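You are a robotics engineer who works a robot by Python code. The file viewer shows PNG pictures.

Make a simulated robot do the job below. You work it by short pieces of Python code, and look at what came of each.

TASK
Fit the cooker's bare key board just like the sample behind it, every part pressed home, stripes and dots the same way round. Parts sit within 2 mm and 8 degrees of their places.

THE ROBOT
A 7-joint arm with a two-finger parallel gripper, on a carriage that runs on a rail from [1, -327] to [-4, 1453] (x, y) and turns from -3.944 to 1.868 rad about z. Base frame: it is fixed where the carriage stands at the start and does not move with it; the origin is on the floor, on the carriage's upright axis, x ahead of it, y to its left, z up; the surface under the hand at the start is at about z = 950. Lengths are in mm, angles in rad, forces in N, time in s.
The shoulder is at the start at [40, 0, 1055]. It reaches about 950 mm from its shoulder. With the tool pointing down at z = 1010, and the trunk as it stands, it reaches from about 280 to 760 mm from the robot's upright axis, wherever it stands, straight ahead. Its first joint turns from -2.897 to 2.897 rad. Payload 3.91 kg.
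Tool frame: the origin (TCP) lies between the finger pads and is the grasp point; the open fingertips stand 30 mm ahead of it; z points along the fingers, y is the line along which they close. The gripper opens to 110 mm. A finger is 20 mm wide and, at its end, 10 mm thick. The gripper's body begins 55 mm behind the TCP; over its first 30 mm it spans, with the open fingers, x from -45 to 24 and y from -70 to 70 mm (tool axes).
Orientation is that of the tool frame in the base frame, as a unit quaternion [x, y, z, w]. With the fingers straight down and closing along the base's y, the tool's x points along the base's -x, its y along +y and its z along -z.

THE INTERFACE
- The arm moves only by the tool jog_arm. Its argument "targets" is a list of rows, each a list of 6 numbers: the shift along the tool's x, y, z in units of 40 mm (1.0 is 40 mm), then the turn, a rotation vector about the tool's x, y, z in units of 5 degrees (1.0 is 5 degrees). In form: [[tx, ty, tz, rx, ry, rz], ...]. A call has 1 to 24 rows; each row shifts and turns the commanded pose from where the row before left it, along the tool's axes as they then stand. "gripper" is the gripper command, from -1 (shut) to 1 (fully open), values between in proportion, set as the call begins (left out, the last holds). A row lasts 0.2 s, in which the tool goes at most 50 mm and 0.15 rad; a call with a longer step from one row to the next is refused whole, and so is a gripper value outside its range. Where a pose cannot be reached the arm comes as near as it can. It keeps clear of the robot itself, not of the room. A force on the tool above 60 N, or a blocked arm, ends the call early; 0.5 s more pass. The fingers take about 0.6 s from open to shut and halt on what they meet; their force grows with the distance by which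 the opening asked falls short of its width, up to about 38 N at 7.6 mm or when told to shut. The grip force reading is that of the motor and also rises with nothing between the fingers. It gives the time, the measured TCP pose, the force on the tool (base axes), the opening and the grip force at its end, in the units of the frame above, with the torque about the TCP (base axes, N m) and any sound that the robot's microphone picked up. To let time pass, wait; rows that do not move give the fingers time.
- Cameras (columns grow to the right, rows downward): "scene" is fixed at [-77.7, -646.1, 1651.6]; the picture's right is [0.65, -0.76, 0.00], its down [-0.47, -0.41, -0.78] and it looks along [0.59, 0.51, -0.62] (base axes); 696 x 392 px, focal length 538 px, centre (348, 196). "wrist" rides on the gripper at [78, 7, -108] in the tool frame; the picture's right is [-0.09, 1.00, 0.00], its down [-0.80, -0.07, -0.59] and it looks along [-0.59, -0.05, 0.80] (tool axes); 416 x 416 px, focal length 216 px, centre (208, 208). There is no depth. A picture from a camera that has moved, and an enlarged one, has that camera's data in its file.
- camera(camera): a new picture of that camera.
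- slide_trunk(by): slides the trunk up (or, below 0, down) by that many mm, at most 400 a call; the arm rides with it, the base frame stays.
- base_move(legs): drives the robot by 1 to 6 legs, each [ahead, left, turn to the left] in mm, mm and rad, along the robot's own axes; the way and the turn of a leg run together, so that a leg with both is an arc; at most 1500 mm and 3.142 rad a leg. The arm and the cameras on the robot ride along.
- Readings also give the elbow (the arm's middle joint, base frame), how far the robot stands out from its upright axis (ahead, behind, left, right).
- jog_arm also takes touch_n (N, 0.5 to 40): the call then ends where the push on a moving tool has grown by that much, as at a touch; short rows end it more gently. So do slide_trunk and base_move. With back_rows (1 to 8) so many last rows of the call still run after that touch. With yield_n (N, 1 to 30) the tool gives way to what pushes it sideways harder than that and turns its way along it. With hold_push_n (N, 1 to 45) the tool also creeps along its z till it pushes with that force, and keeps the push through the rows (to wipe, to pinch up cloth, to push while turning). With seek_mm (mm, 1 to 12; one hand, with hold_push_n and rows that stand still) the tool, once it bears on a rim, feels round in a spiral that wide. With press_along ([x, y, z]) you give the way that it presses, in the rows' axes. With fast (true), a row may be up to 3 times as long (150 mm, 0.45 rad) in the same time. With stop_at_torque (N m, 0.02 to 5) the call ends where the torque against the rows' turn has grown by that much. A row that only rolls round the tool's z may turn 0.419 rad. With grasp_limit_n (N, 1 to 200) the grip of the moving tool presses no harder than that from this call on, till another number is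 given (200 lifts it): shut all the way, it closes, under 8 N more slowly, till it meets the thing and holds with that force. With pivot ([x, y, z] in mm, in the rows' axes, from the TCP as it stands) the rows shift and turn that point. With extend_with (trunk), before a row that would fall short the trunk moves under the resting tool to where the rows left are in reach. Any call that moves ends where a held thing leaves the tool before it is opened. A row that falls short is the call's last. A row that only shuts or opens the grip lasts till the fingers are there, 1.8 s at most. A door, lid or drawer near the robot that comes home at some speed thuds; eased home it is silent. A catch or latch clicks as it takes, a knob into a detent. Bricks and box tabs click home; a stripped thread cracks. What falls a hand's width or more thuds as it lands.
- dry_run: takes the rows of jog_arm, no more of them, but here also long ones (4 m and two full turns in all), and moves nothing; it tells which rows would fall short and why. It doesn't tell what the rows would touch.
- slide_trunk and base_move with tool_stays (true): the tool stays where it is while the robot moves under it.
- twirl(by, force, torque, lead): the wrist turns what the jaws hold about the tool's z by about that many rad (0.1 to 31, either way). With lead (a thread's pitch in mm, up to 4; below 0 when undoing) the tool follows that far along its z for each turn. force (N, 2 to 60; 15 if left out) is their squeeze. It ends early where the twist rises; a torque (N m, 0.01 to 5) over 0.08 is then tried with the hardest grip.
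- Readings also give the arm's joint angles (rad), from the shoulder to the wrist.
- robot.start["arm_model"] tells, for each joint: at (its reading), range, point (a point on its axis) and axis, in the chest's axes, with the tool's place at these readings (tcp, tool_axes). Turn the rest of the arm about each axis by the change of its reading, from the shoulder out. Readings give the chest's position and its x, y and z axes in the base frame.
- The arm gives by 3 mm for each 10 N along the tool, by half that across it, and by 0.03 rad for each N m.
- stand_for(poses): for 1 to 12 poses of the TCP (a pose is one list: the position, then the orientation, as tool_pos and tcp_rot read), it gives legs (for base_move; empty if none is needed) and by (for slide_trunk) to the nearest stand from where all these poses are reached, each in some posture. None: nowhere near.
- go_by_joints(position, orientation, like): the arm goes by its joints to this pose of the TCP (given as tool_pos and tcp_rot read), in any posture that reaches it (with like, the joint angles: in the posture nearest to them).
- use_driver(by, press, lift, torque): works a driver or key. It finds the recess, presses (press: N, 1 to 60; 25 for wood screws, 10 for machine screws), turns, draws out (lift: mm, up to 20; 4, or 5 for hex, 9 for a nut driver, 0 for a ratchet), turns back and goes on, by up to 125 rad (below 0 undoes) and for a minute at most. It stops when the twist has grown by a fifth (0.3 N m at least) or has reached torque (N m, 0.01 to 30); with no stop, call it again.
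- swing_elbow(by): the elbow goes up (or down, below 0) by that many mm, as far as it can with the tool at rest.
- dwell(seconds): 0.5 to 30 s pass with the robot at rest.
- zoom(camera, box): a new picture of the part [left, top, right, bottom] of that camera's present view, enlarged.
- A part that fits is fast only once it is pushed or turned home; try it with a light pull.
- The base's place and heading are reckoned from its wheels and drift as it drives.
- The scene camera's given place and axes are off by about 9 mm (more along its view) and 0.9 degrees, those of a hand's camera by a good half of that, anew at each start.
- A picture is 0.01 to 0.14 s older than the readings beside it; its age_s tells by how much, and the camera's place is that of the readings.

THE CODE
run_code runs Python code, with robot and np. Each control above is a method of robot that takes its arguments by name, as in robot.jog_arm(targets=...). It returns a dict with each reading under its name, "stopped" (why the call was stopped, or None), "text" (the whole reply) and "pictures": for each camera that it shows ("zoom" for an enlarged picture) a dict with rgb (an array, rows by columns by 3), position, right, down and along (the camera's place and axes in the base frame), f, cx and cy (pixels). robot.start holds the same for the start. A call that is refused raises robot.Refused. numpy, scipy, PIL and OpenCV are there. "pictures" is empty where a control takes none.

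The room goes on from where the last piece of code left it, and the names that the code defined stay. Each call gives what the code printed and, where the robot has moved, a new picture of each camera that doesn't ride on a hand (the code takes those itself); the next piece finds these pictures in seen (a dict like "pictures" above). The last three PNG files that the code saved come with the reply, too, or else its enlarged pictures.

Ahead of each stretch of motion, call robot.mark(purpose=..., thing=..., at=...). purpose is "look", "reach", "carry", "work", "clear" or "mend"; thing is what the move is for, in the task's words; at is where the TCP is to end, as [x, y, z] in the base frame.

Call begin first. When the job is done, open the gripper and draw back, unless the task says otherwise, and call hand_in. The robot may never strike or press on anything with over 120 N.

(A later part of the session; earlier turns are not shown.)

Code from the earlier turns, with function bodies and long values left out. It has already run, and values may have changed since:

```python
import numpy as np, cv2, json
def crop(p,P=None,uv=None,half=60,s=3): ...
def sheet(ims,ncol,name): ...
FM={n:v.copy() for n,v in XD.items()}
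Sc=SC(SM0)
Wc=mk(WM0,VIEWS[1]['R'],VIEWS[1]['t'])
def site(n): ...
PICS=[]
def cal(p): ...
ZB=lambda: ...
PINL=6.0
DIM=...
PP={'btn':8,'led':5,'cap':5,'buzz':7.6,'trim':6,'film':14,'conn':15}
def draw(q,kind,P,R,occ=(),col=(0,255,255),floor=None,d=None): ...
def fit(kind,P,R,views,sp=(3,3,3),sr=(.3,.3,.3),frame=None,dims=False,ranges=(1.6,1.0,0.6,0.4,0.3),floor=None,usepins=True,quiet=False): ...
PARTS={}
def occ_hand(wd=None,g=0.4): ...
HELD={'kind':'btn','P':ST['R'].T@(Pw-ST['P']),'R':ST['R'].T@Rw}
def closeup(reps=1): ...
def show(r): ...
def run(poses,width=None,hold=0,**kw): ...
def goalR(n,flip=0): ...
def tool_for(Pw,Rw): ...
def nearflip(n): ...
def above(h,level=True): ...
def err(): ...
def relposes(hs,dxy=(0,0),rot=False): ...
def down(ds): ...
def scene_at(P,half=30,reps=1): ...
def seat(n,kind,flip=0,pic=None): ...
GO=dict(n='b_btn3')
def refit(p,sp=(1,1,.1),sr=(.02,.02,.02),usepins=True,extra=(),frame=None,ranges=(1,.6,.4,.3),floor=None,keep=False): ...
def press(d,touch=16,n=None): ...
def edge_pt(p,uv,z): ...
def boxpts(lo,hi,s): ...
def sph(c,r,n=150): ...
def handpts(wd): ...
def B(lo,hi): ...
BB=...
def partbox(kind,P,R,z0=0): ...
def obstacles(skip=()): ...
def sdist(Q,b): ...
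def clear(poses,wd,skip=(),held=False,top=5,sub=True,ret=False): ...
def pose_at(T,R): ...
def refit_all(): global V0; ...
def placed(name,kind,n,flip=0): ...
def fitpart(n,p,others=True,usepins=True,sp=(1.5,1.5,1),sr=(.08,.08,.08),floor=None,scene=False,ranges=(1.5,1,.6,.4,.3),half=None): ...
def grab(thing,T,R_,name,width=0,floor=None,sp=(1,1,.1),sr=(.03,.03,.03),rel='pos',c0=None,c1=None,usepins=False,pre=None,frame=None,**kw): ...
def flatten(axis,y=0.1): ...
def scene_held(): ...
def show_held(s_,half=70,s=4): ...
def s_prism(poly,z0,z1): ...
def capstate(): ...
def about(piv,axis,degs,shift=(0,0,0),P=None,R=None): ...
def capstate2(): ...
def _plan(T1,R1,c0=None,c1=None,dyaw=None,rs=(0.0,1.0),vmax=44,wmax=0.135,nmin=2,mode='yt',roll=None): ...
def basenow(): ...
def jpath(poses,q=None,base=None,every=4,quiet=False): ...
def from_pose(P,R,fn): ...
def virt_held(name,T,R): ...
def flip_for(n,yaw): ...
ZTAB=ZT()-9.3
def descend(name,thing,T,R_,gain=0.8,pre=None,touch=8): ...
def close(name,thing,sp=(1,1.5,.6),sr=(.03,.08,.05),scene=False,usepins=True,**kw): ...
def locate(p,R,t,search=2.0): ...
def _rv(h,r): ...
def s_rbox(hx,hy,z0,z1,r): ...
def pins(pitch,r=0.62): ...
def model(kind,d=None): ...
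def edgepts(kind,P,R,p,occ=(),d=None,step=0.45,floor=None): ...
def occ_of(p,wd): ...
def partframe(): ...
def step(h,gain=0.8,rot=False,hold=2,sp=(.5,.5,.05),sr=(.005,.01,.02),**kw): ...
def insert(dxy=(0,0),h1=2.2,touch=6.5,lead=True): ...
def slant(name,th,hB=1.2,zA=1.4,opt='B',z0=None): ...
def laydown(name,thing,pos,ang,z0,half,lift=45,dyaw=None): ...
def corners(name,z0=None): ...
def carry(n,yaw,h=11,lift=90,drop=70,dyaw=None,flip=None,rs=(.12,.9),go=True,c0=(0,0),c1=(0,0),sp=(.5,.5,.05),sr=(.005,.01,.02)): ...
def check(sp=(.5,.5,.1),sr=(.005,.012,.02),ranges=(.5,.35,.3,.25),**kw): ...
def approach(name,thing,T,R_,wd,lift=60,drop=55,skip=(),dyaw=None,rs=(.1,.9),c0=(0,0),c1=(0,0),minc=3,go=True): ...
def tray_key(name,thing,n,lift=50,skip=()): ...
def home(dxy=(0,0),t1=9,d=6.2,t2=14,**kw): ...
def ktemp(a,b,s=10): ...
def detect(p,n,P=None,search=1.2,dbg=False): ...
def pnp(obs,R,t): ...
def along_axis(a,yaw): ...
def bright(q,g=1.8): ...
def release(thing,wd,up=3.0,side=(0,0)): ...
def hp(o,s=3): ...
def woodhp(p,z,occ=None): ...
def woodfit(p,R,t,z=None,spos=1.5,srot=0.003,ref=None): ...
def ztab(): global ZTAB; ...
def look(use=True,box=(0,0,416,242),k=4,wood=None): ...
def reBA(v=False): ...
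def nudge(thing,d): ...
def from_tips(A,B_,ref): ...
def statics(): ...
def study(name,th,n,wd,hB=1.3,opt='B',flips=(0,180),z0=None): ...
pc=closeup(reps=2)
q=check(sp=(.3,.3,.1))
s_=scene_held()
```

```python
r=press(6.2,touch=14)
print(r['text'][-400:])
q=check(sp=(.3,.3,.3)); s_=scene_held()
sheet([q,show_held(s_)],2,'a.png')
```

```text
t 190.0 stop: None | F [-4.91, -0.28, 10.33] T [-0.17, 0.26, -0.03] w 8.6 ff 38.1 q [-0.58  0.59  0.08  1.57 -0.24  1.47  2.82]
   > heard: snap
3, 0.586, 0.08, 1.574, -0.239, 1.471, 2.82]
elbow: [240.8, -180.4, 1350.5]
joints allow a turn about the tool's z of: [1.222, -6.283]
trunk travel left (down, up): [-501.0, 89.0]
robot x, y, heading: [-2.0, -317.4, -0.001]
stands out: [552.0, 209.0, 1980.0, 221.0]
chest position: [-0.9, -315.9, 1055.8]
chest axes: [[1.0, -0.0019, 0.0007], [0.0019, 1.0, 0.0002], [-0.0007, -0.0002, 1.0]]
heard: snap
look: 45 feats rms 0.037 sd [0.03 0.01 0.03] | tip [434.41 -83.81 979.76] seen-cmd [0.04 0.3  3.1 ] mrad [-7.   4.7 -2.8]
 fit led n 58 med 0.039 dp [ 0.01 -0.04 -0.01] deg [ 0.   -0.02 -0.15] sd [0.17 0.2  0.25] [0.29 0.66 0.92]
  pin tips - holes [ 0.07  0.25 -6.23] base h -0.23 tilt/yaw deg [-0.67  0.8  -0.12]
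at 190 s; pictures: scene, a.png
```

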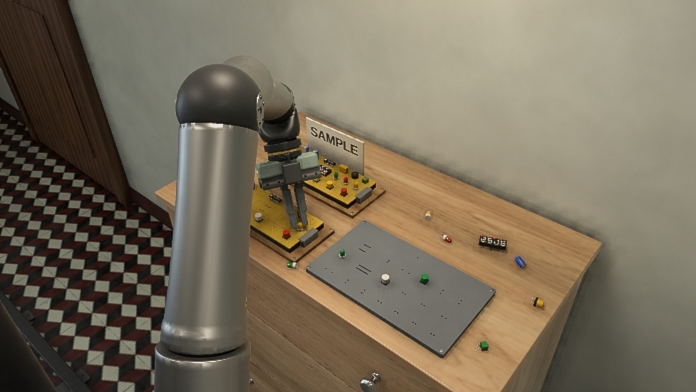

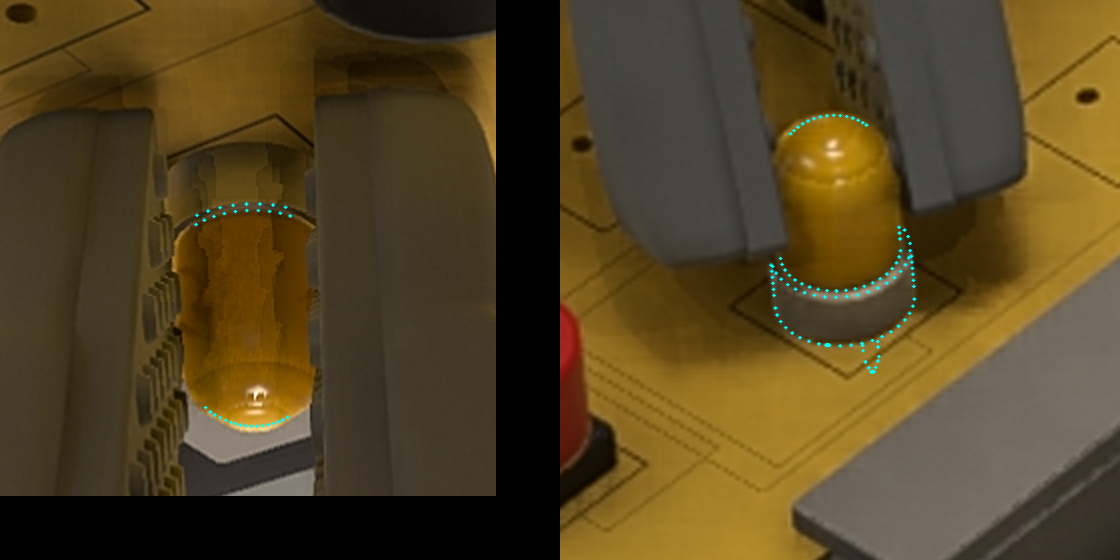

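```python
placed('ledY2','led','b_led6',GO['flip'])
HS=dict(HELD)
old=[p_ for p_ in PICS if p_['position'][1]<-450]; print(len(old),[p_['position'].round() for p_ in old])
OLD=old[:]   # keep
ims=[]
for n in ['btnY','trim','capL','disp','ledR1','ledY1']:
    k,P_,R_=PARTS[n][:3]
    vs=[(old[0],occ_hand()),(old[-1],occ_hand()),(Sc,()),(Wc,())]
    P2,R2,_=fit(k,P_,R_,[(old[0],()),(old[-1],()),(Sc,())],sp=(1.5,1.5,1),sr=(.08,.08,.08),floor=ZTAB,ranges=(1.5,1,.6,.4,.3))
    print(n,P2,R2[:,2],R2[:,1]); 
    globals()['new_'+n]=(P2,R2)
    p_=old[-1]; ims.append(draw(crop(p_,P2+R2[:,2]*5,half=100,s=3),k,P2,R2,(),floor=ZTAB))
sheet(ims,3,'a.png')
```

```text
5 [array([ 398., -564., 1105.]), array([ 398., -564., 1105.]), array([ 396., -565., 1090.]), array([ 397., -566., 1090.]), array([ 396., -566., 1091.])]
 fit btn n 573 med 0.089 dp [-1.37 -0.02  1.25] deg [3.17 0.15 0.39] sd [0.26 0.08 0.26] [0.32 0.82 0.29]
btnY [ 564.16 -500.6   958.52] [ 0.16 -0.98 -0.07] [ 0.99  0.16 -0.02]
 fit trim n 283 med 0.070 dp [ 0.51  0.2  -0.68] deg [-1.66  1.36 -0.19] sd [0.08 0.05 0.13] [0.84 0.98 0.47]
trim [ 431.39 -475.97  954.86] [ 0.76 -0.65 -0.02] [ 0.65  0.76 -0.03]
 fit cap n 327 med 0.075 dp [ 1.59  0.83 -1.51] deg [-0.88 -0.16 -0.14] sd [0.3  0.11 0.3 ] [1.44 2.21 0.33]
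capL [ 643.03 -432.02  954.02] [-0.55 -0.84 -0.01] [ 0.01  0.   -1.  ]
 fit disp n 695 med 0.067 dp [-0.67 -0.25  0.65] deg [ 0.11 -0.01  0.14] sd [0.09 0.05 0.08] [0.18 0.19 0.21]
disp [ 644.54 -379.33  956.3 ] [0.08 0.03 1.  ] [ 0.38 -0.93 -0.  ]
 fit led n 428 med 0.115 dp [ 1.02  0.34 -1.1 ] deg [-1.61 -0.18 -1.8 ] sd [0.16 0.08 0.16] [0.68 2.22 0.66]
ledR1 [ 606.42 -297.55  954.66] [-0.08 -1.   -0.04] [ 0.98 -0.07 -0.19]
 fit led n 400 med 0.098 dp [ 0.16  0.08 -0.01] deg [ 0.74 -1.51  0.08] sd [0.09 0.08 0.08] [1.44 0.91 0.32]
ledY1 [ 633.56 -242.2   956.06] [ 0.91  0.42 -0.06] [-0.41  0.9   0.16]
at 190 s; pictures: a.png
```

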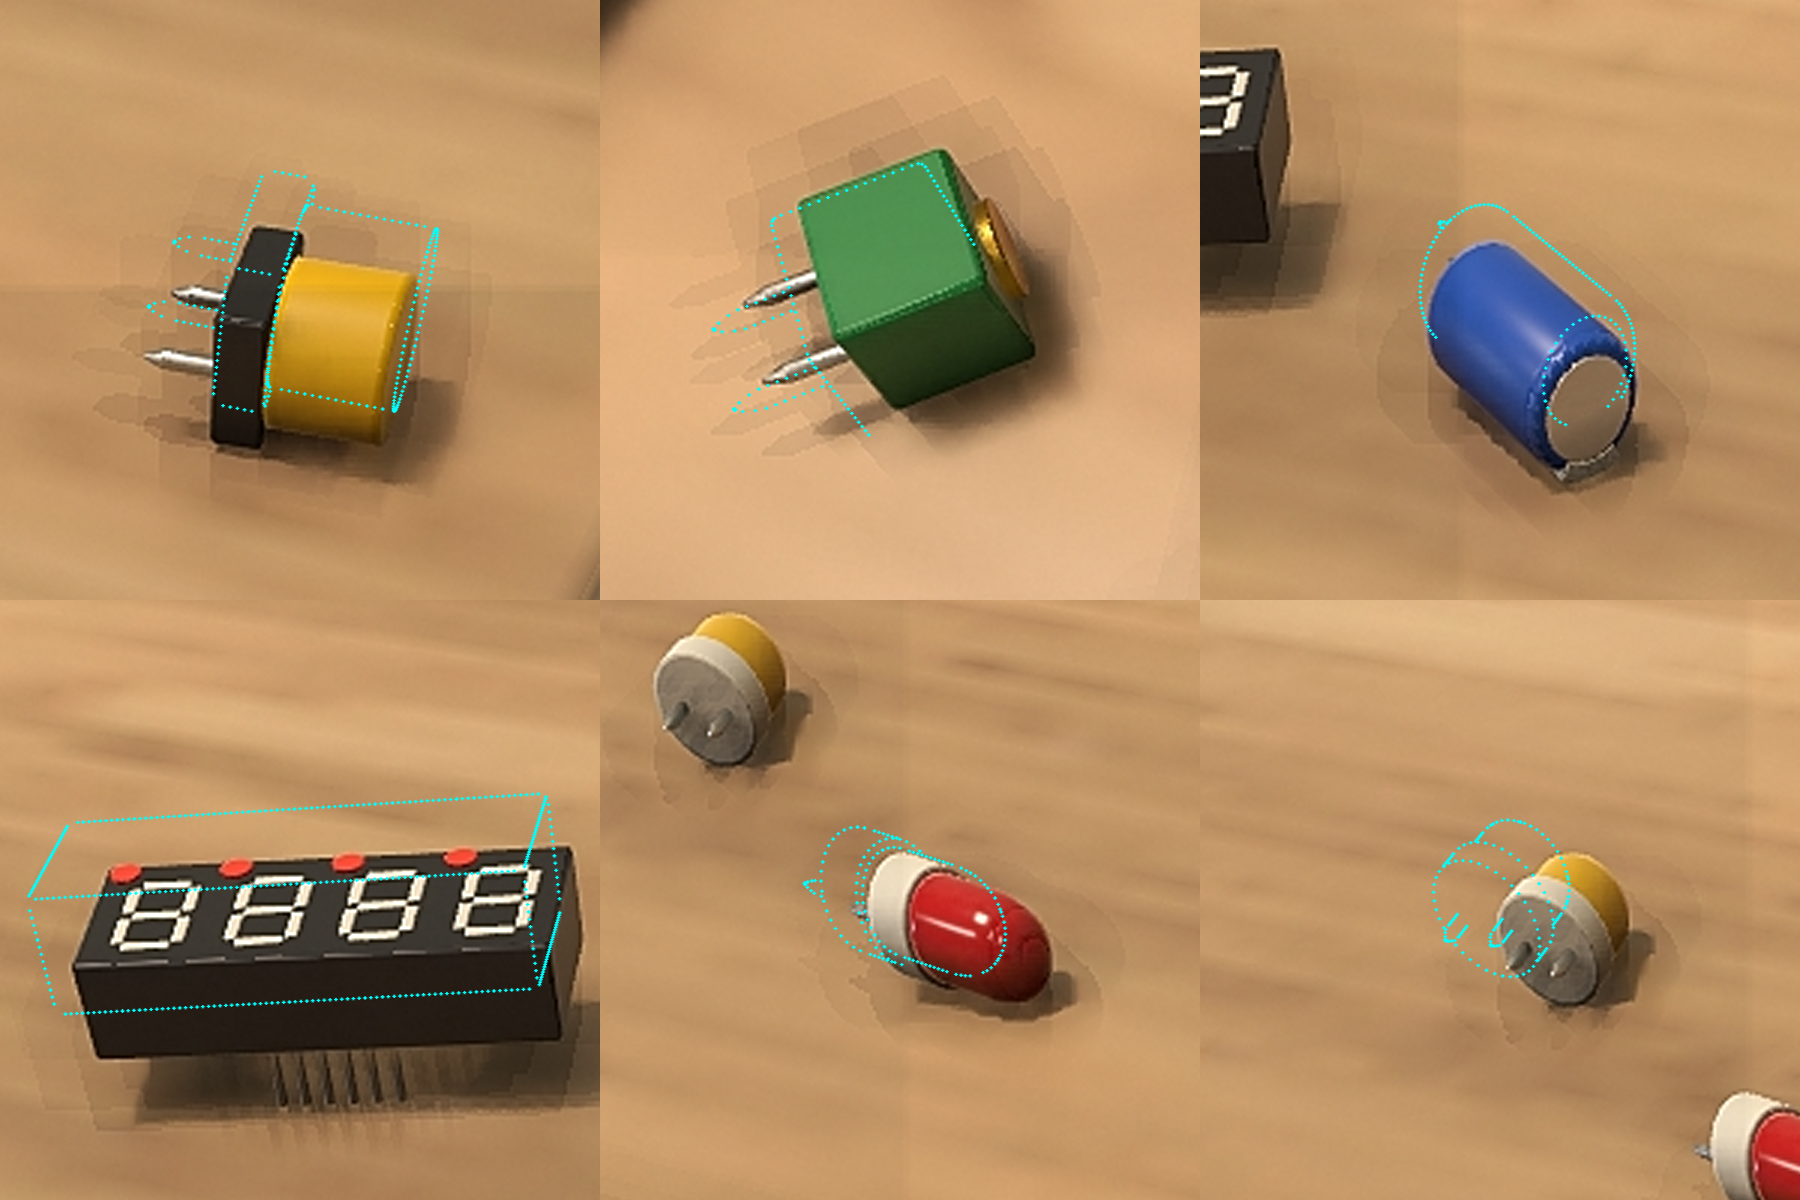

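```python
old=[cal(p_) for p_ in OLD]
ims=[]
for n in ['btnY','trim','capL','disp','ledR1','ledY1']:
    k,P_,R_=PARTS[n][:3]
    P2,R2,_=fit(k,P_,R_,[(old[0],()),(old[-1],()),(Sc,())],sp=(1.5,1.5,1),sr=(.08,.08,.08),floor=ZTAB,ranges=(2,1.5,1,.6,.4,.3))
    print(n,P2,R2[:,2],R2[:,1]); 
    globals()['new_'+n]=(P2,R2)
    p_=old[-1]; ims.append(draw(crop(p_,P2+R2[:,2]*5,half=100,s=3),k,P2,R2,(),floor=ZTAB))
sheet(ims,3,'a.png')
```

```text
fit btn n 929 med 0.107 dp [ 0.85  0.25 -1.15] deg [ 0.52 -1.5  -0.  ] sd [0.18 0.06 0.16] [0.24 0.46 0.23]
btnY [ 566.38 -500.33  956.12] [ 0.15 -0.99 -0.02] [0.99 0.15 0.  ]
 fit trim n 547 med 0.058 dp [-0.14 -0.05 -0.13] deg [-1.64 -0.07  0.15] sd [0.04 0.05 0.09] [0.56 0.51 0.28]
trim [ 430.73 -476.22  955.42] [ 0.76 -0.65 -0.  ] [ 0.65  0.76 -0.01]
 fit cap n 781 med 0.071 dp [-0.37  0.13  0.43] deg [-1.34 -0.11 -0.49] sd [0.12 0.07 0.08] [0.44 0.66 0.17]
capL [ 641.07 -432.72  955.97] [-0.55 -0.83  0.  ] [ 0.01 -0.01 -1.  ]
 fit disp n 1261 med 0.096 dp [ 0.35  0.13 -0.22] deg [ 0.64 -1.44 -0.01] sd [0.07 0.05 0.04] [0.09 0.09 0.15]
disp [ 645.56 -378.95  955.43] [0.05 0.02 1.  ] [ 0.38 -0.93  0.  ]
 fit led n 723 med 0.093 dp [ 0.03  0.14 -0.07] deg [ 0.91 -4.4   0.68] sd [0.07 0.07 0.06] [0.32 1.6  0.37]
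ledR1 [ 605.43 -297.74  955.7 ] [-0.03 -1.   -0.08] [ 0.99 -0.02 -0.12]
 fit led n 708 med 0.146 dp [ 0.4   0.29 -0.33] deg [-3.44 -3.52 -0.34] sd [0.06 0.07 0.04] [0.79 0.4  0.23]
ledY1 [ 633.81 -241.99  955.73] [ 0.91  0.41 -0.06] [-0.4   0.91  0.08]
at 190 s; pictures: a.png
```

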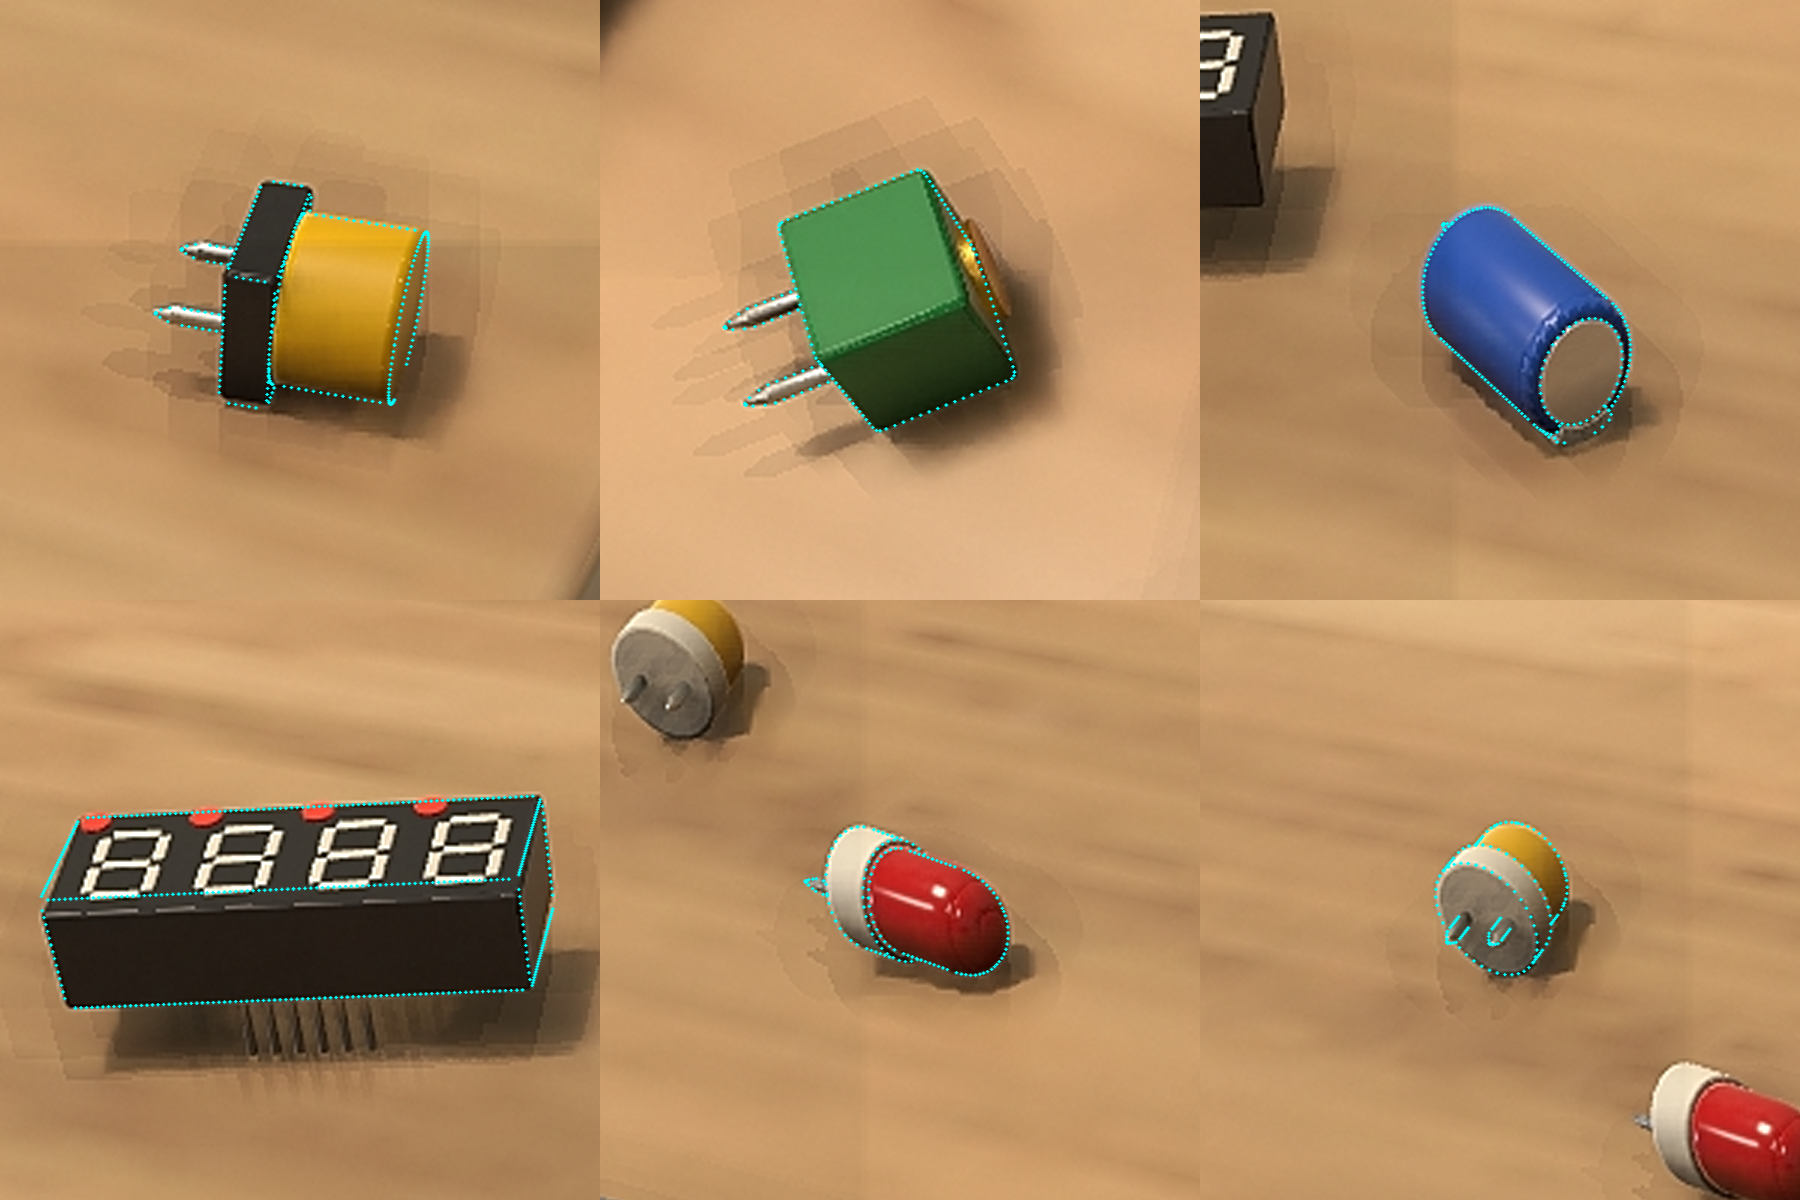

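```python
for n in ['btnY','trim','capL','ledR1','ledY1']:
    PARTS[n]=[PARTS[n][0],*globals()['new_'+n]]
print(DIM['btn'],BB['btn'],BB['trim'],BB['cap'],BB['led'],BB['disp'],PP,PINL)
for th in (58,61,64):
    study('btnY',th,'b_btn5',19)
HELD.clear(); HELD.update(HS)
```

```text
[5.9, 4.0, 6.38, 13.85] (6.4, 6.4, 13.9) (5.4, 5.4, 10.2) (6.2, 6.2, 20.5) (5.5, 5.5, 17.7) (9.5, 24.9, 9.8) {'btn': 8, 'led': 5, 'cap': 5, 'buzz': 7.6, 'trim': 6, 'film': 14, 'conn': 15} 6.0
btnY 58 pick [-81.  59.   0.]  clear: tips-table 1.4@0, fing-table 12.9@0, body-table 57.5@0 of 1
    place flip 0 [-90. -32.   0.]  clear: tips-board 1.3@0, fing-btnW1 9.5@0, tips-btnW1 10.1@0, tips-base 15.0@0 of 1
    place flip 180 [ 90. -32.   0.]  clear: tips-board 1.3@0, fing-btnR 9.5@0, tips-btnR 10.2@0, fing-ledY2 10.5@0 of 1
btnY 61 pick [-81.  62.   0.]  clear: tips-table 1.4@0, fing-table 11.5@0, body-table 55.8@0 of 1
    place flip 0 [-90. -29.  -0.]  clear: tips-board 1.3@0, fing-btnW1 10.5@0, tips-btnW1 10.7@0, tips-base 15.0@0 of 1
    place flip 180 [ 90. -29.  -0.]  clear: tips-board 1.3@0, fing-btnR 10.5@0, tips-btnR 10.7@0, fing-ledY2 11.5@0 of 1
btnY 64 pick [-81.  65.   0.]  clear: tips-table 1.4@0, fing-table 10.1@0, body-table 54.2@0 of 1
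    place flip 0 [-90. -26.   0.]  clear: tips-board 1.3@0, tips-btnW1 11.3@0, fing-btnW1 11.4@0, tips-base 15.0@0 of 1
    place flip 180 [ 90. -26.   0.]  clear: tips-board 1.3@0, tips-btnR 11.3@0, fing-btnR 11.4@0, fing-ledY2 12.5@0 of 1
at 190 s; pictures: none, as the robot has not moved
```

```python
release('yellow LED',15,up=3)
T,R_=slant('btnY',60,hB=1.3,zA=1.4)
p=approach('btnY','yellow key',T+[0,0,15],R_,20,lift=75,drop=55,skip=['ledY2'])
if p:
    o=fitpart('btnY',p,others='s',floor=ZTAB,scene=True); sheet(o,2,'a.png')
```

```text
t 190.7 stop: None | F [-0.1, 0.5, 0.0] T [0.0, -0.02, -0.01] w 14.5 ff 0.0 q [-0.58  0.58  0.08  1.58 -0.24  1.46  2.82]
   rows 17, least margin 0.15 at j6 row 15, max err 0.0, joint travel 2.7
  path: [('tips-table', 16.4, 15.0), ('fing-table', 26.9, 15.0), ('tips-clampR', 28.5, 0.0), ('tips-board', 31.5, 0.0), ('body-table', 64.7, 13.0)]
t 194.6 stop: None | F [0.15, -0.33, -0.26] T [-0.01, 0.0, 0.01] w 19.5 ff 0.0 q [0.65 1.03 0.08 1.02 0.67 1.87 0.77]
look: 24 feats rms 0.011 sd [0.05 0.03 0.04] | tip [ 566.99 -506.49  975.29] seen-cmd [-0.36  0.13  0.27] mrad [-1.   2.5  0.2]
 fit btn n 564 med 0.105 dp [ 0.07 -0.03  0.17] deg [-0.25  0.15 -0.3 ] sd [0.04 0.03 0.07] [0.35 0.61 0.27]
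   btnY [ 566.45 -500.36  956.29] axis [ 0.15 -0.99 -0.01] pinline [ 0.99  0.15 -0.  ]
at 195 s; pictures: scene, a.png
```

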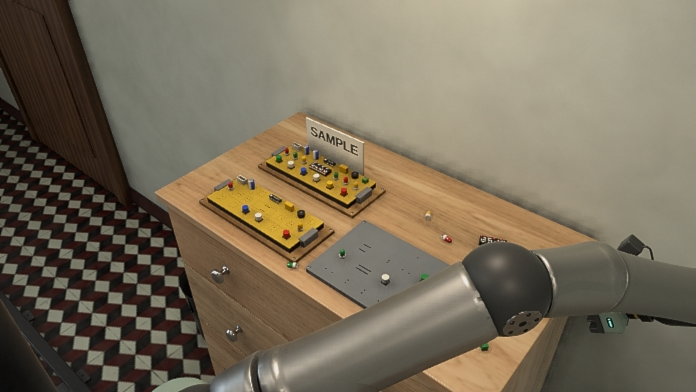

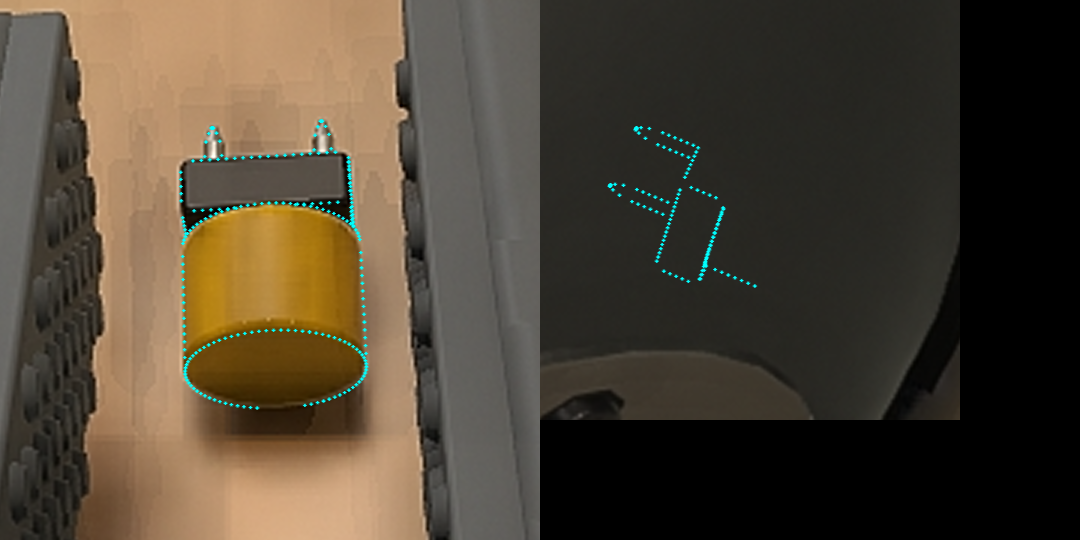

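```python
k,P_,R0_=PARTS['btnY']
P2,R2,_=fit(k,P_,R0_,[(p,occ_hand()),(old[0],()),(old[-1],()),(Sc,())],sp=(1,1,1),sr=(.05,.05,.05),floor=ZTAB,ranges=(1,.6,.4,.3)); PARTS['btnY']=[k,P2,R2]; print(P2,R2[:,2],R2[:,1])
T,R_=slant('btnY',60,hB=1.3,zA=1.4)
p=descend('btnY','yellow key',T,R_,pre=18)
o=fitpart('btnY',p,others='s',floor=ZTAB); corners('btnY'); sheet(o,1,'a.png')
```

```text
fit btn n 1187 med 0.105 dp [-0.05  0.04 -0.15] deg [0.11 0.04 0.28] sd [0.04 0.02 0.04] [0.22 0.4  0.19]
[ 566.4  -500.32  956.13] [ 0.15 -0.99 -0.02] [ 0.99  0.15 -0.  ]
  clear: tips-table 1.2@4, fing-table 11.9@4, body-table 56.4@4 of 5
t 196.2 stop: None | F [0.26, -0.09, 0.14] T [-0.02, 0.0, -0.02] w 18.3 ff 0.1 q [0.65 1.05 0.08 1.02 0.67 1.85 0.76]
look: 21 feats rms 0.013 sd [0.05 0.03 0.05] | tip [ 567.84 -506.92  959.83] seen-cmd [ 0.24 -0.23 -0.01] mrad [-0.1  2.5 -0.2]
   low corner 1.22 over surface, board-side corner h 1.69, sideways -0.41
 fit btn n 563 med 0.092 dp [-0.02 -0.05  0.16] deg [ 0.05  0.54 -0.16] sd [0.04 0.04 0.07] [0.36 0.62 0.26]
   btnY [ 566.38 -500.37  956.3 ] axis [ 0.15 -0.99 -0.02] pinline [ 0.99  0.15 -0.01]
   low corner 1.22 over surface, board-side corner h 1.62, sideways -0.46
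at 196 s; pictures: scene, a.png
```

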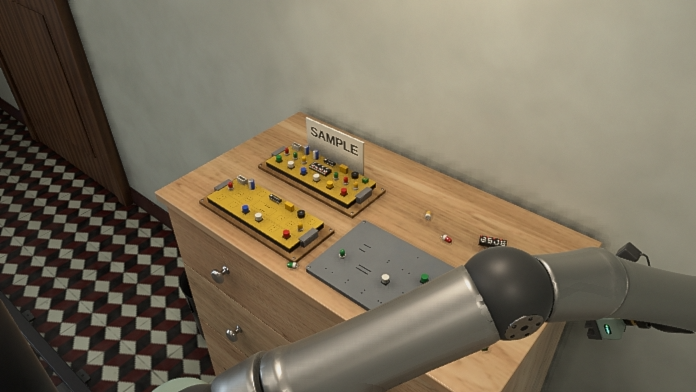

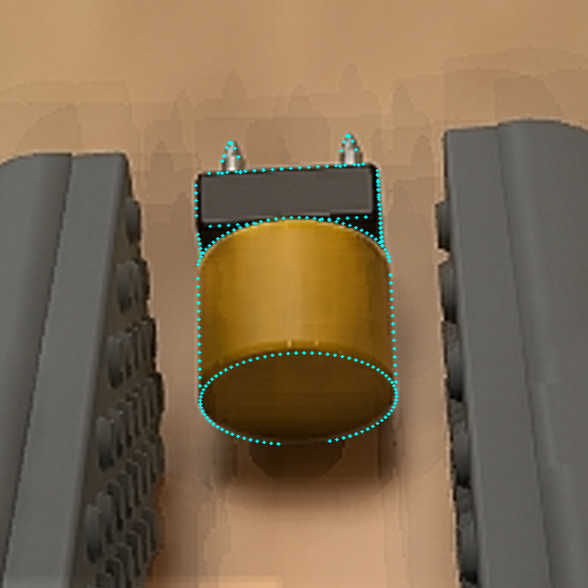

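```python
o=close('btnY','yellow key',sp=(1,1,.1),sr=(.05,.015,.05)); sheet(o,1,'a.png')
```

```text
t 197.2 stop: None | F [0.23, 0.05, 0.15] T [-0.02, -0.01, 0.04] w 10.9 ff 38.5 q [0.65 1.05 0.08 1.02 0.67 1.85 0.76]
look: 21 feats rms 0.013 sd [0.05 0.03 0.05] | tip [ 567.81 -506.84  959.87] seen-cmd [ 0.16 -0.1   0.03] mrad [-0.2  2.1  0. ]
 fit btn n 119 med 0.051 dp [-0.27  0.3   0.  ] deg [ 0.87 -0.35  0.66] sd [0.08 0.11 0.1 ] [1.71 0.48 0.78]
 held at [ 0.23  0.42 37.75] axis [-0.5   0.01 -0.87] pinline [0.01 1.   0.  ]
   low corner 1.25 over surface, board-side corner h 1.88, sideways 0.49
at 197 s; pictures: scene, a.png
```

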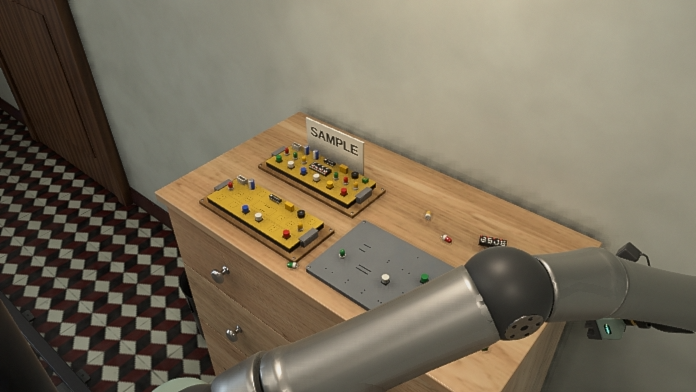

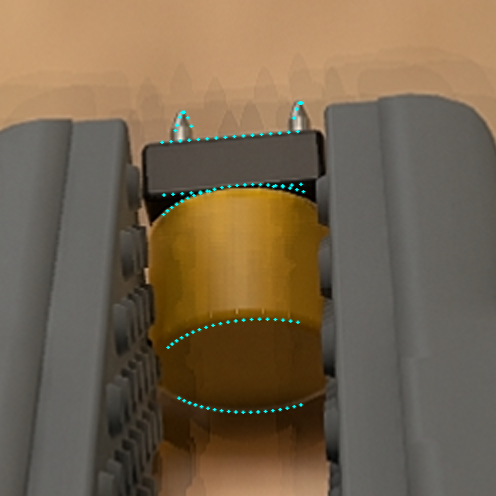

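```python
def both(sp=(1.2,1.2,1.2),sr=(.04,.04,.04),ranges=(1.5,1,.6,.4,.3,.25),name='a.png'):
    s_=scene_held(); q=refit(closeup(),sp=sp,sr=sr,frame=partframe(),extra=[s_],ranges=ranges,keep=True); err(); print('  held',HELD['P'],HELD['R'][:,2],HELD['R'][:,1]); sheet([q,show_held(s_) if HELD['kind']!='disp' else show_held(s_,half=110,s=3)],2,name)
q=carry('b_btn5',-88,h=11,lift=80,drop=65)
if q: both()
```

```text
to [400.74 -39.81 991.66] [-90.2 -29.8   0.5]
  clear: tips-board 1.7@0, fing-btnW1 10.7@0, tips-btnW1 11.0@0, tips-base 15.4@0 of 1
   rows 16, least margin 0.17 at j6 row 0, max err 0.0, joint travel 2.5
  path: [('part-board', np.float64(5.0), 14.0), ('tips-board', np.float64(12.7), 14.0), ('part-btnR', np.float64(13.7), 12.5), ('part-ledY2', np.float64(16.0), 11.5), ('tips-btnW1', np.float64(16.1), 14.0)]
t 200.9 stop: None | F [0.04, 0.14, -0.01] T [-0.01, 0.02, 0.0] w 10.9 ff 38.2 q [-0.67  0.51  0.22  1.68 -0.44  1.4   2.63]
look: 45 feats rms 0.037 sd [0.02 0.02 0.03] | tip [400.9  -39.31 991.14] seen-cmd [ 0.16  0.5  -0.52] mrad [-0.5 -1.5  2.8]
it 4 HE t [  83.1     7.68 -116.88] sd [0.12 0.11 0.22] rot mrad [10.14 -2.46 -7.02] sd [0.28 0.28 0.42] z [959.73 973.72] [0.2 0.2] scale 0.9995 [-0.13  0.18  0.01  0.  ]
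 fit btn n 112 med 0.049 dp [-0.1  -0.42  0.  ] deg [0.01 0.28 0.42] sd [0.06 0.1  0.05] [0.28 0.41 0.58]
  pin tips - holes [-0.29  0.55  4.42] base h 10.42 tilt/yaw deg [0.26 0.33 0.17]
 fit btn n 295 med 0.063 dp [ 0.09 -0.6   0.36] deg [ 2.7   1.1  -1.27] sd [0.04 0.05 0.07] [0.83 0.42 0.42]
  pin tips - holes [-0.3   1.    4.62] base h 10.62 tilt/yaw deg [ 1.1  -1.37  2.85]
  held [ 0.54 -0.07 37.56] [-0.51 -0.01 -0.86] [ 0.04  1.   -0.04]
at 201 s; pictures: scene, a.png
```

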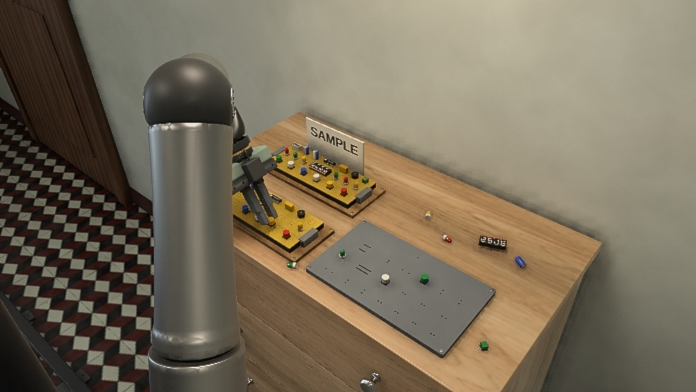

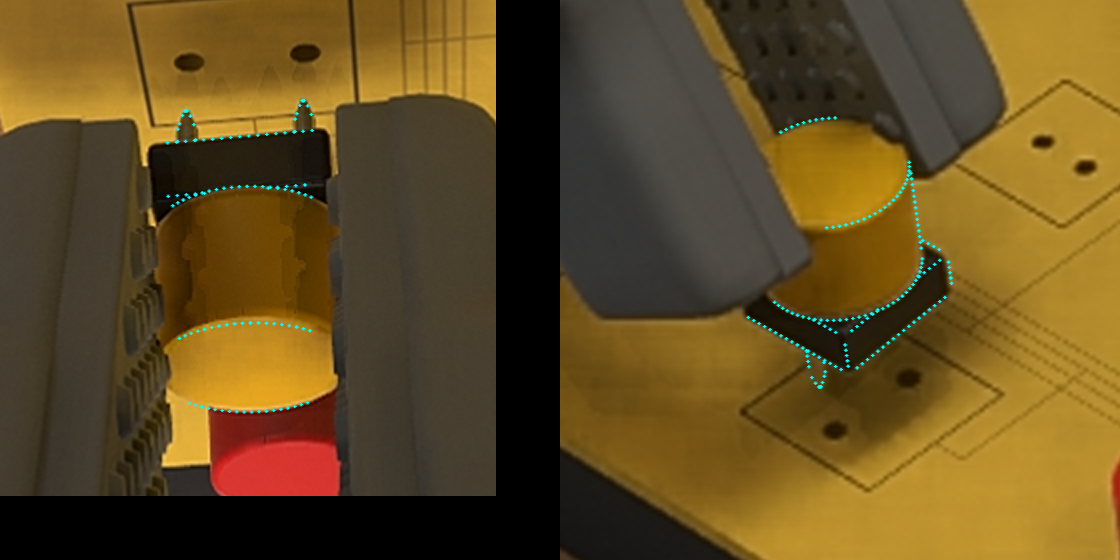

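```python
q=step(7,rot=True,sp=(.2,.2,.05))
both(sp=(.5,.5,.5),sr=(.02,.02,.02),ranges=(.6,.4,.3,.25))
```

```text
t 201.6 stop: None | F [0.03, 0.79, -0.08] T [0.07, -0.03, 0.02] w 11.0 ff 38.2 q [-0.67  0.54  0.21  1.64 -0.41  1.44  2.64]
look: 36 feats rms 0.030 sd [0.05 0.02 0.03] | tip [401.61 -39.84 987.4 ] seen-cmd [ 0.23  0.33 -0.5 ] mrad [-2.   1.3 -1.1]
 fit btn n 110 med 0.049 dp [-0.02  0.05 -0.  ] deg [0.02 0.32 0.42] sd [0.07 0.09 0.05] [0.28 0.46 0.63]
  pin tips - holes [0.01 0.15 0.91] base h 6.91 tilt/yaw deg [ 0.24  0.54 -0.18]
 fit btn n 292 med 0.058 dp [0.01 0.16 0.21] deg [0.21 1.29 0.76] sd [0.04 0.06 0.08] [0.75 0.43 0.41]
  pin tips - holes [0.1  0.46 0.94] base h 6.94 tilt/yaw deg [1.24 0.83 0.01]
  held [ 0.72  0.09 37.44] [-0.53 -0.   -0.85] [ 0.05  1.   -0.03]
at 202 s; pictures: scene, a.png
```

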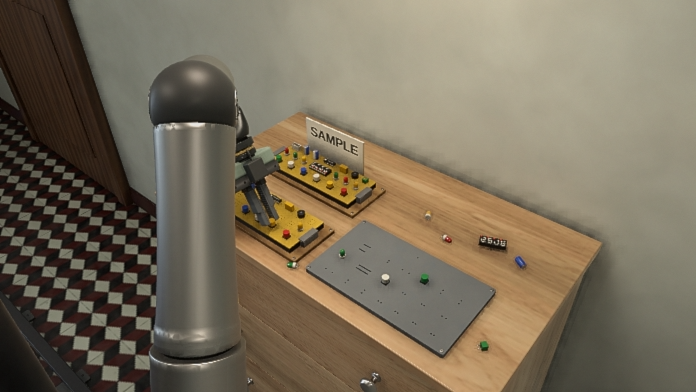

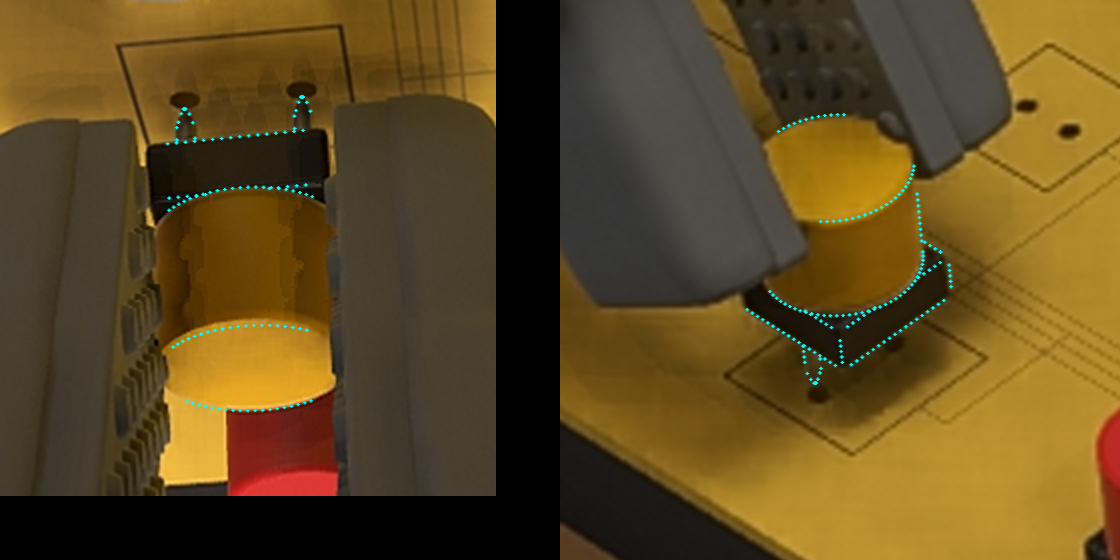

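```python
r=insert(dxy=(0.05,0.1),h1=2.2,touch=9,lead=True)
if not r['stopped']: r=press(6.2,touch=14)
q=check(sp=(.3,.3,.3)); s_=scene_held(); sheet([q,show_held(s_)],2,'a.png')
```

```text
t 203.2 stop: None | F [-0.2, 0.1, 4.8] T [-0.06, 0.02, -0.06] w 10.9 ff 38.0 q [-0.67  0.55  0.2   1.64 -0.42  1.44  2.65]
t 204.8 stop: None | F [-1.11, 1.51, 10.06] T [-0.15, 0.04, -0.03] w 10.9 ff 37.7 q [-0.68  0.56  0.2   1.65 -0.42  1.43  2.65]
   > heard: snap
look: 36 feats rms 0.033 sd [0.04 0.02 0.03] | tip [402.06 -40.08 980.26] seen-cmd [0.68 0.38 3.39] mrad [-7.6  1.8 -1.3]
 fit btn n 83 med 0.035 dp [ 0.15 -0.07 -0.11] deg [0.01 0.27 0.12] sd [0.14 0.2  0.26] [0.29 0.54 0.82]
  pin tips - holes [ 0.46  0.06 -6.04] base h -0.05 tilt/yaw deg [ 1.17  0.98 -0.01]
at 205 s; pictures: scene, a.png
```

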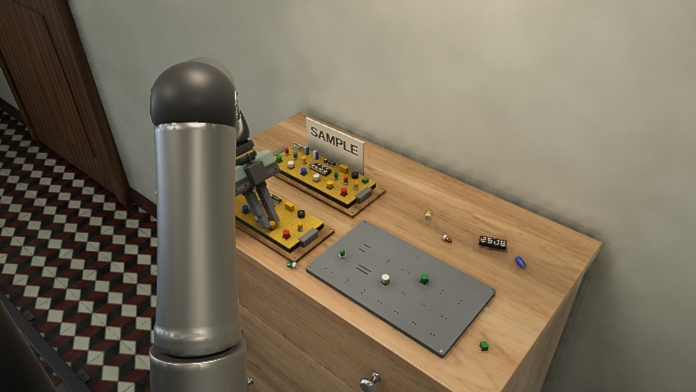

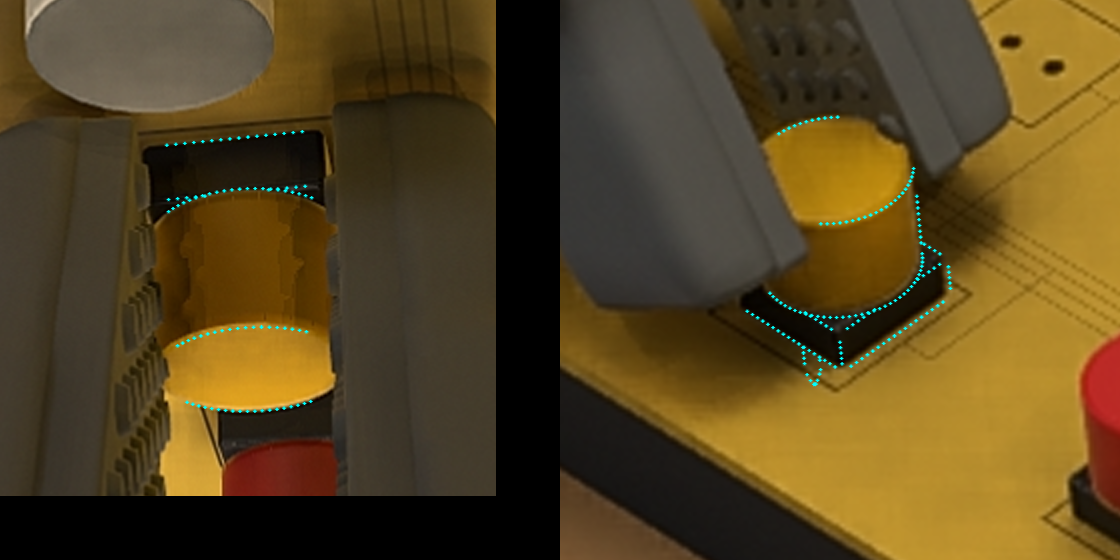

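```python
placed('btnY','btn','b_btn5',GO['flip']); HS=dict(HELD)
for th in (60,63,65,67):
    study('trim',th,'b_trim',15,hB=1.2)
HELD.clear(); HELD.update(HS)
print([k for k in FM if 'trim' in k], site('b_trim'), site('b_buzz'), DIM['trim'])
ims=[crop(Sc,np.array([612,-85,ZB()+6]),half=130,s=3)]
for p_ in PICS[-12:]:
    pass
print(PARTS.keys()); print({k:v for k,v in obstacles(()).items() if 'samp' in k.lower() or 'sign' in k.lower() or 'wall' in k.lower()})
sheet(ims,1,'a.png')
```

```text
trim 60 pick [-40.  60.   0.]  clear: tips-table 1.4@0, fing-table 12.3@0, body-table 12.5@0 of 1
    place flip 0 [-179.  -30.    0.]  clear: tips-board 1.2@0, tips-buzz 2.5@0, tips-clampR 10.7@0, cam-sign 11.5@0 of 1
    place flip 180 [  1. -30.   0.]  clear: tips-clampR -1.8@0, tips-board 1.2@0, tips-ledY2 1.6@0, tips-buzz 2.6@0 of 1
trim 63 pick [-40.  63.  -0.]  clear: tips-table 1.4@0, body-table 7.7@0, fing-table 10.9@0 of 1
    place flip 0 [-179.  -27.   -0.]  clear: tips-board 1.2@0, tips-buzz 2.5@0, tips-clampR 10.0@0, tips-base 14.9@0 of 1
    place flip 180 [  1. -27.  -0.]  clear: tips-clampR -1.8@0, tips-board 1.2@0, tips-ledY2 2.2@0, tips-buzz 2.5@0 of 1
trim 65 pick [-40.  65.   0.]  clear: tips-table 1.4@0, body-table 4.5@0, fing-table 10.0@0 of 1
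    place flip 0 [-179.  -25.   -0.]  clear: tips-board 1.3@0, tips-buzz 2.5@0, tips-clampR 9.6@0, tips-base 14.9@0 of 1
    place flip 180 [  1. -25.  -0.]  clear: tips-clampR -1.8@0, tips-board 1.2@0, tips-buzz 2.5@0, tips-ledY2 2.7@0 of 1
trim 67 pick [-40.  67.  -0.]  clear: body-table 1.3@0, tips-table 1.4@0, fing-table 9.1@0 of 1
    place flip 0 [-179.  -23.   -0.]  clear: tips-board 1.4@0, tips-buzz 2.5@0, tips-clampR 9.2@0, tips-base 14.9@0 of 1
    place flip 180 [  1. -23.  -0.]  clear: tips-clampR -1.8@0, tips-board 1.2@0, tips-buzz 2.5@0, tips-ledY2 3.1@0 of 1
['b_trima', 'b_trimb', 'b_trimKS0', 'b_trimKS1', 'b_trimKS2', 'b_trimKS3'] [462.33 -88.16 973.72] [462.25 -60.18 973.72] [np.float64(5.42652246969527), np.float64(5.378389836725555), np.float64(9.617015132515519)]
dict_keys(['conn', 'ledG', 'ledY1', 'ledR1', 'capL', 'ledR2', 'trim', 'ledY2', 'btnR', 'capT', 'ledT', 'ic', 'disp', 'buzz', 'btnY', 'btnW2', 'btnG', 'btnW1', 'btnB', 'film'])
{'sign': (array([645.67,  14.17, 977.86]), array([[1., 0., 0.],
       [0., 1., 0.],
       [0., 0., 1.]]), array([ 4.5 , 83.  , 77.86])), 'wall': (array([1149.5,    0. , 1500. ]), array([[1., 0., 0.],
       [0., 1., 0.],
       [0., 0., 1.]]), array([ 350.5, 2000. , 1500. ]))}
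at 205 s; pictures: a.png
```

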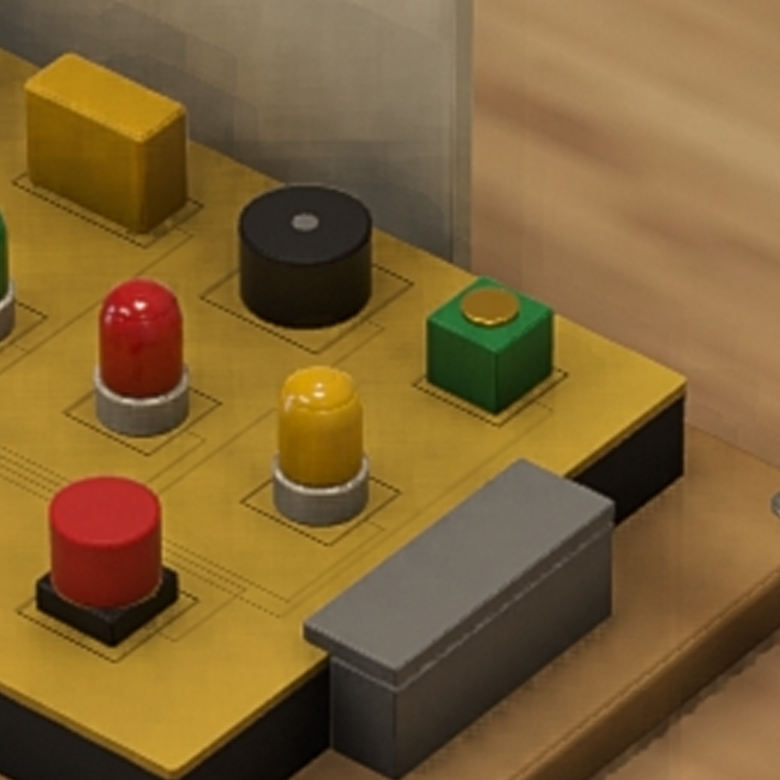

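```python
print([ (j['range']) for j in robot.start['arm_model']['joints']] if 'joints' in robot.start['arm_model'] else robot.start['arm_model'])
release('yellow key',19,up=3)
T,R_=slant('trim',63,hB=1.2,zA=1.3)
p=approach('trim','trimmer',T+[0,0,15],R_,18,lift=70,drop=55,skip=['btnY'])
if p:
    o=fitpart('trim',p,others='s',floor=ZTAB,scene=False); sheet(o,1,'a.png')
```

```text
{'at': [0.92363, 0.1775, 0.34261, 1.41284, -0.05934, 1.5612, -0.58521], 'range': [[-2.86234, 2.86234], [-1.46608, 2.05949], [-2.56563, 2.56563], [0.03491, 2.56563], [-2.86234, 2.86234], [-2.00713, 2.00713], [-3.00197, 3.00197]], 'point': [[40.0, 0.0, -160.0], [40.0, 0.0, 0.0], [52.1, -16.1, 112.2], [111.7, -73.8, 367.7], [206.8, -139.5, 404.4], [410.8, -274.8, 402.1], [410.8, -274.8, 332.1]], 'axis': [[0.0, 0.0, -1.0], [0.7978, 0.603, 0.0], [0.1065, -0.1408, 0.9843], [0.552, 0.8317, 0.0593], [0.8335, -0.5525, -0.0094], [0.5525, 0.8335, 0.0], [0.0002, -0.0001, -1.0]], 'slides': [False, False, False, False, False, False, False], 'tcp': [410.9, -274.8, 197.1], 'tool_axes': [[-1.0, 0.0002, -0.0002], [0.0002, 1.0, -0.0001], [0.0002, -0.0001, -1.0]]}
t 205.4 stop: None | F [0.2, -0.1, 0.0] T [0.01, -0.04, 0.04] w 19.1 ff 0.1 q [-0.68  0.55  0.2   1.65 -0.42  1.42  2.66]
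   rows 18, least margin 0.00 at j6 row 16, max err 4.9, joint travel 2.8
  path: [('tips-table', 16.3, 16.0), ('tips-ledY2', 16.7, 0.5), ('tips-btnR', 18.2, 0.0), ('body-table', 22.6, 16.0), ('tips-tray', 25.8, 14.5)]
t 209.8 stop: None | F [-0.35, -0.05, -0.5] T [-0.02, -0.01, 0.0] w 19.1 ff 0.0 q [0.51 0.88 0.03 1.33 0.2  2.   0.2 ]
look: 23 feats rms 0.022 sd [0.04 0.02 0.04] | tip [ 434.27 -479.92  974.29] seen-cmd [-0.79  0.04 -0.71] mrad [-2.3 -2.8 -3.5]
 fit trim n 356 med 0.071 dp [0.05 0.01 0.17] deg [ 0.84  0.1  -0.59] sd [0.04 0.03 0.06] [0.46 0.53 0.32]
   trim [ 430.73 -476.23  955.48] axis [ 0.76 -0.66 -0.01] pinline [ 0.66  0.76 -0.  ]
at 210 s; pictures: scene, a.png
```

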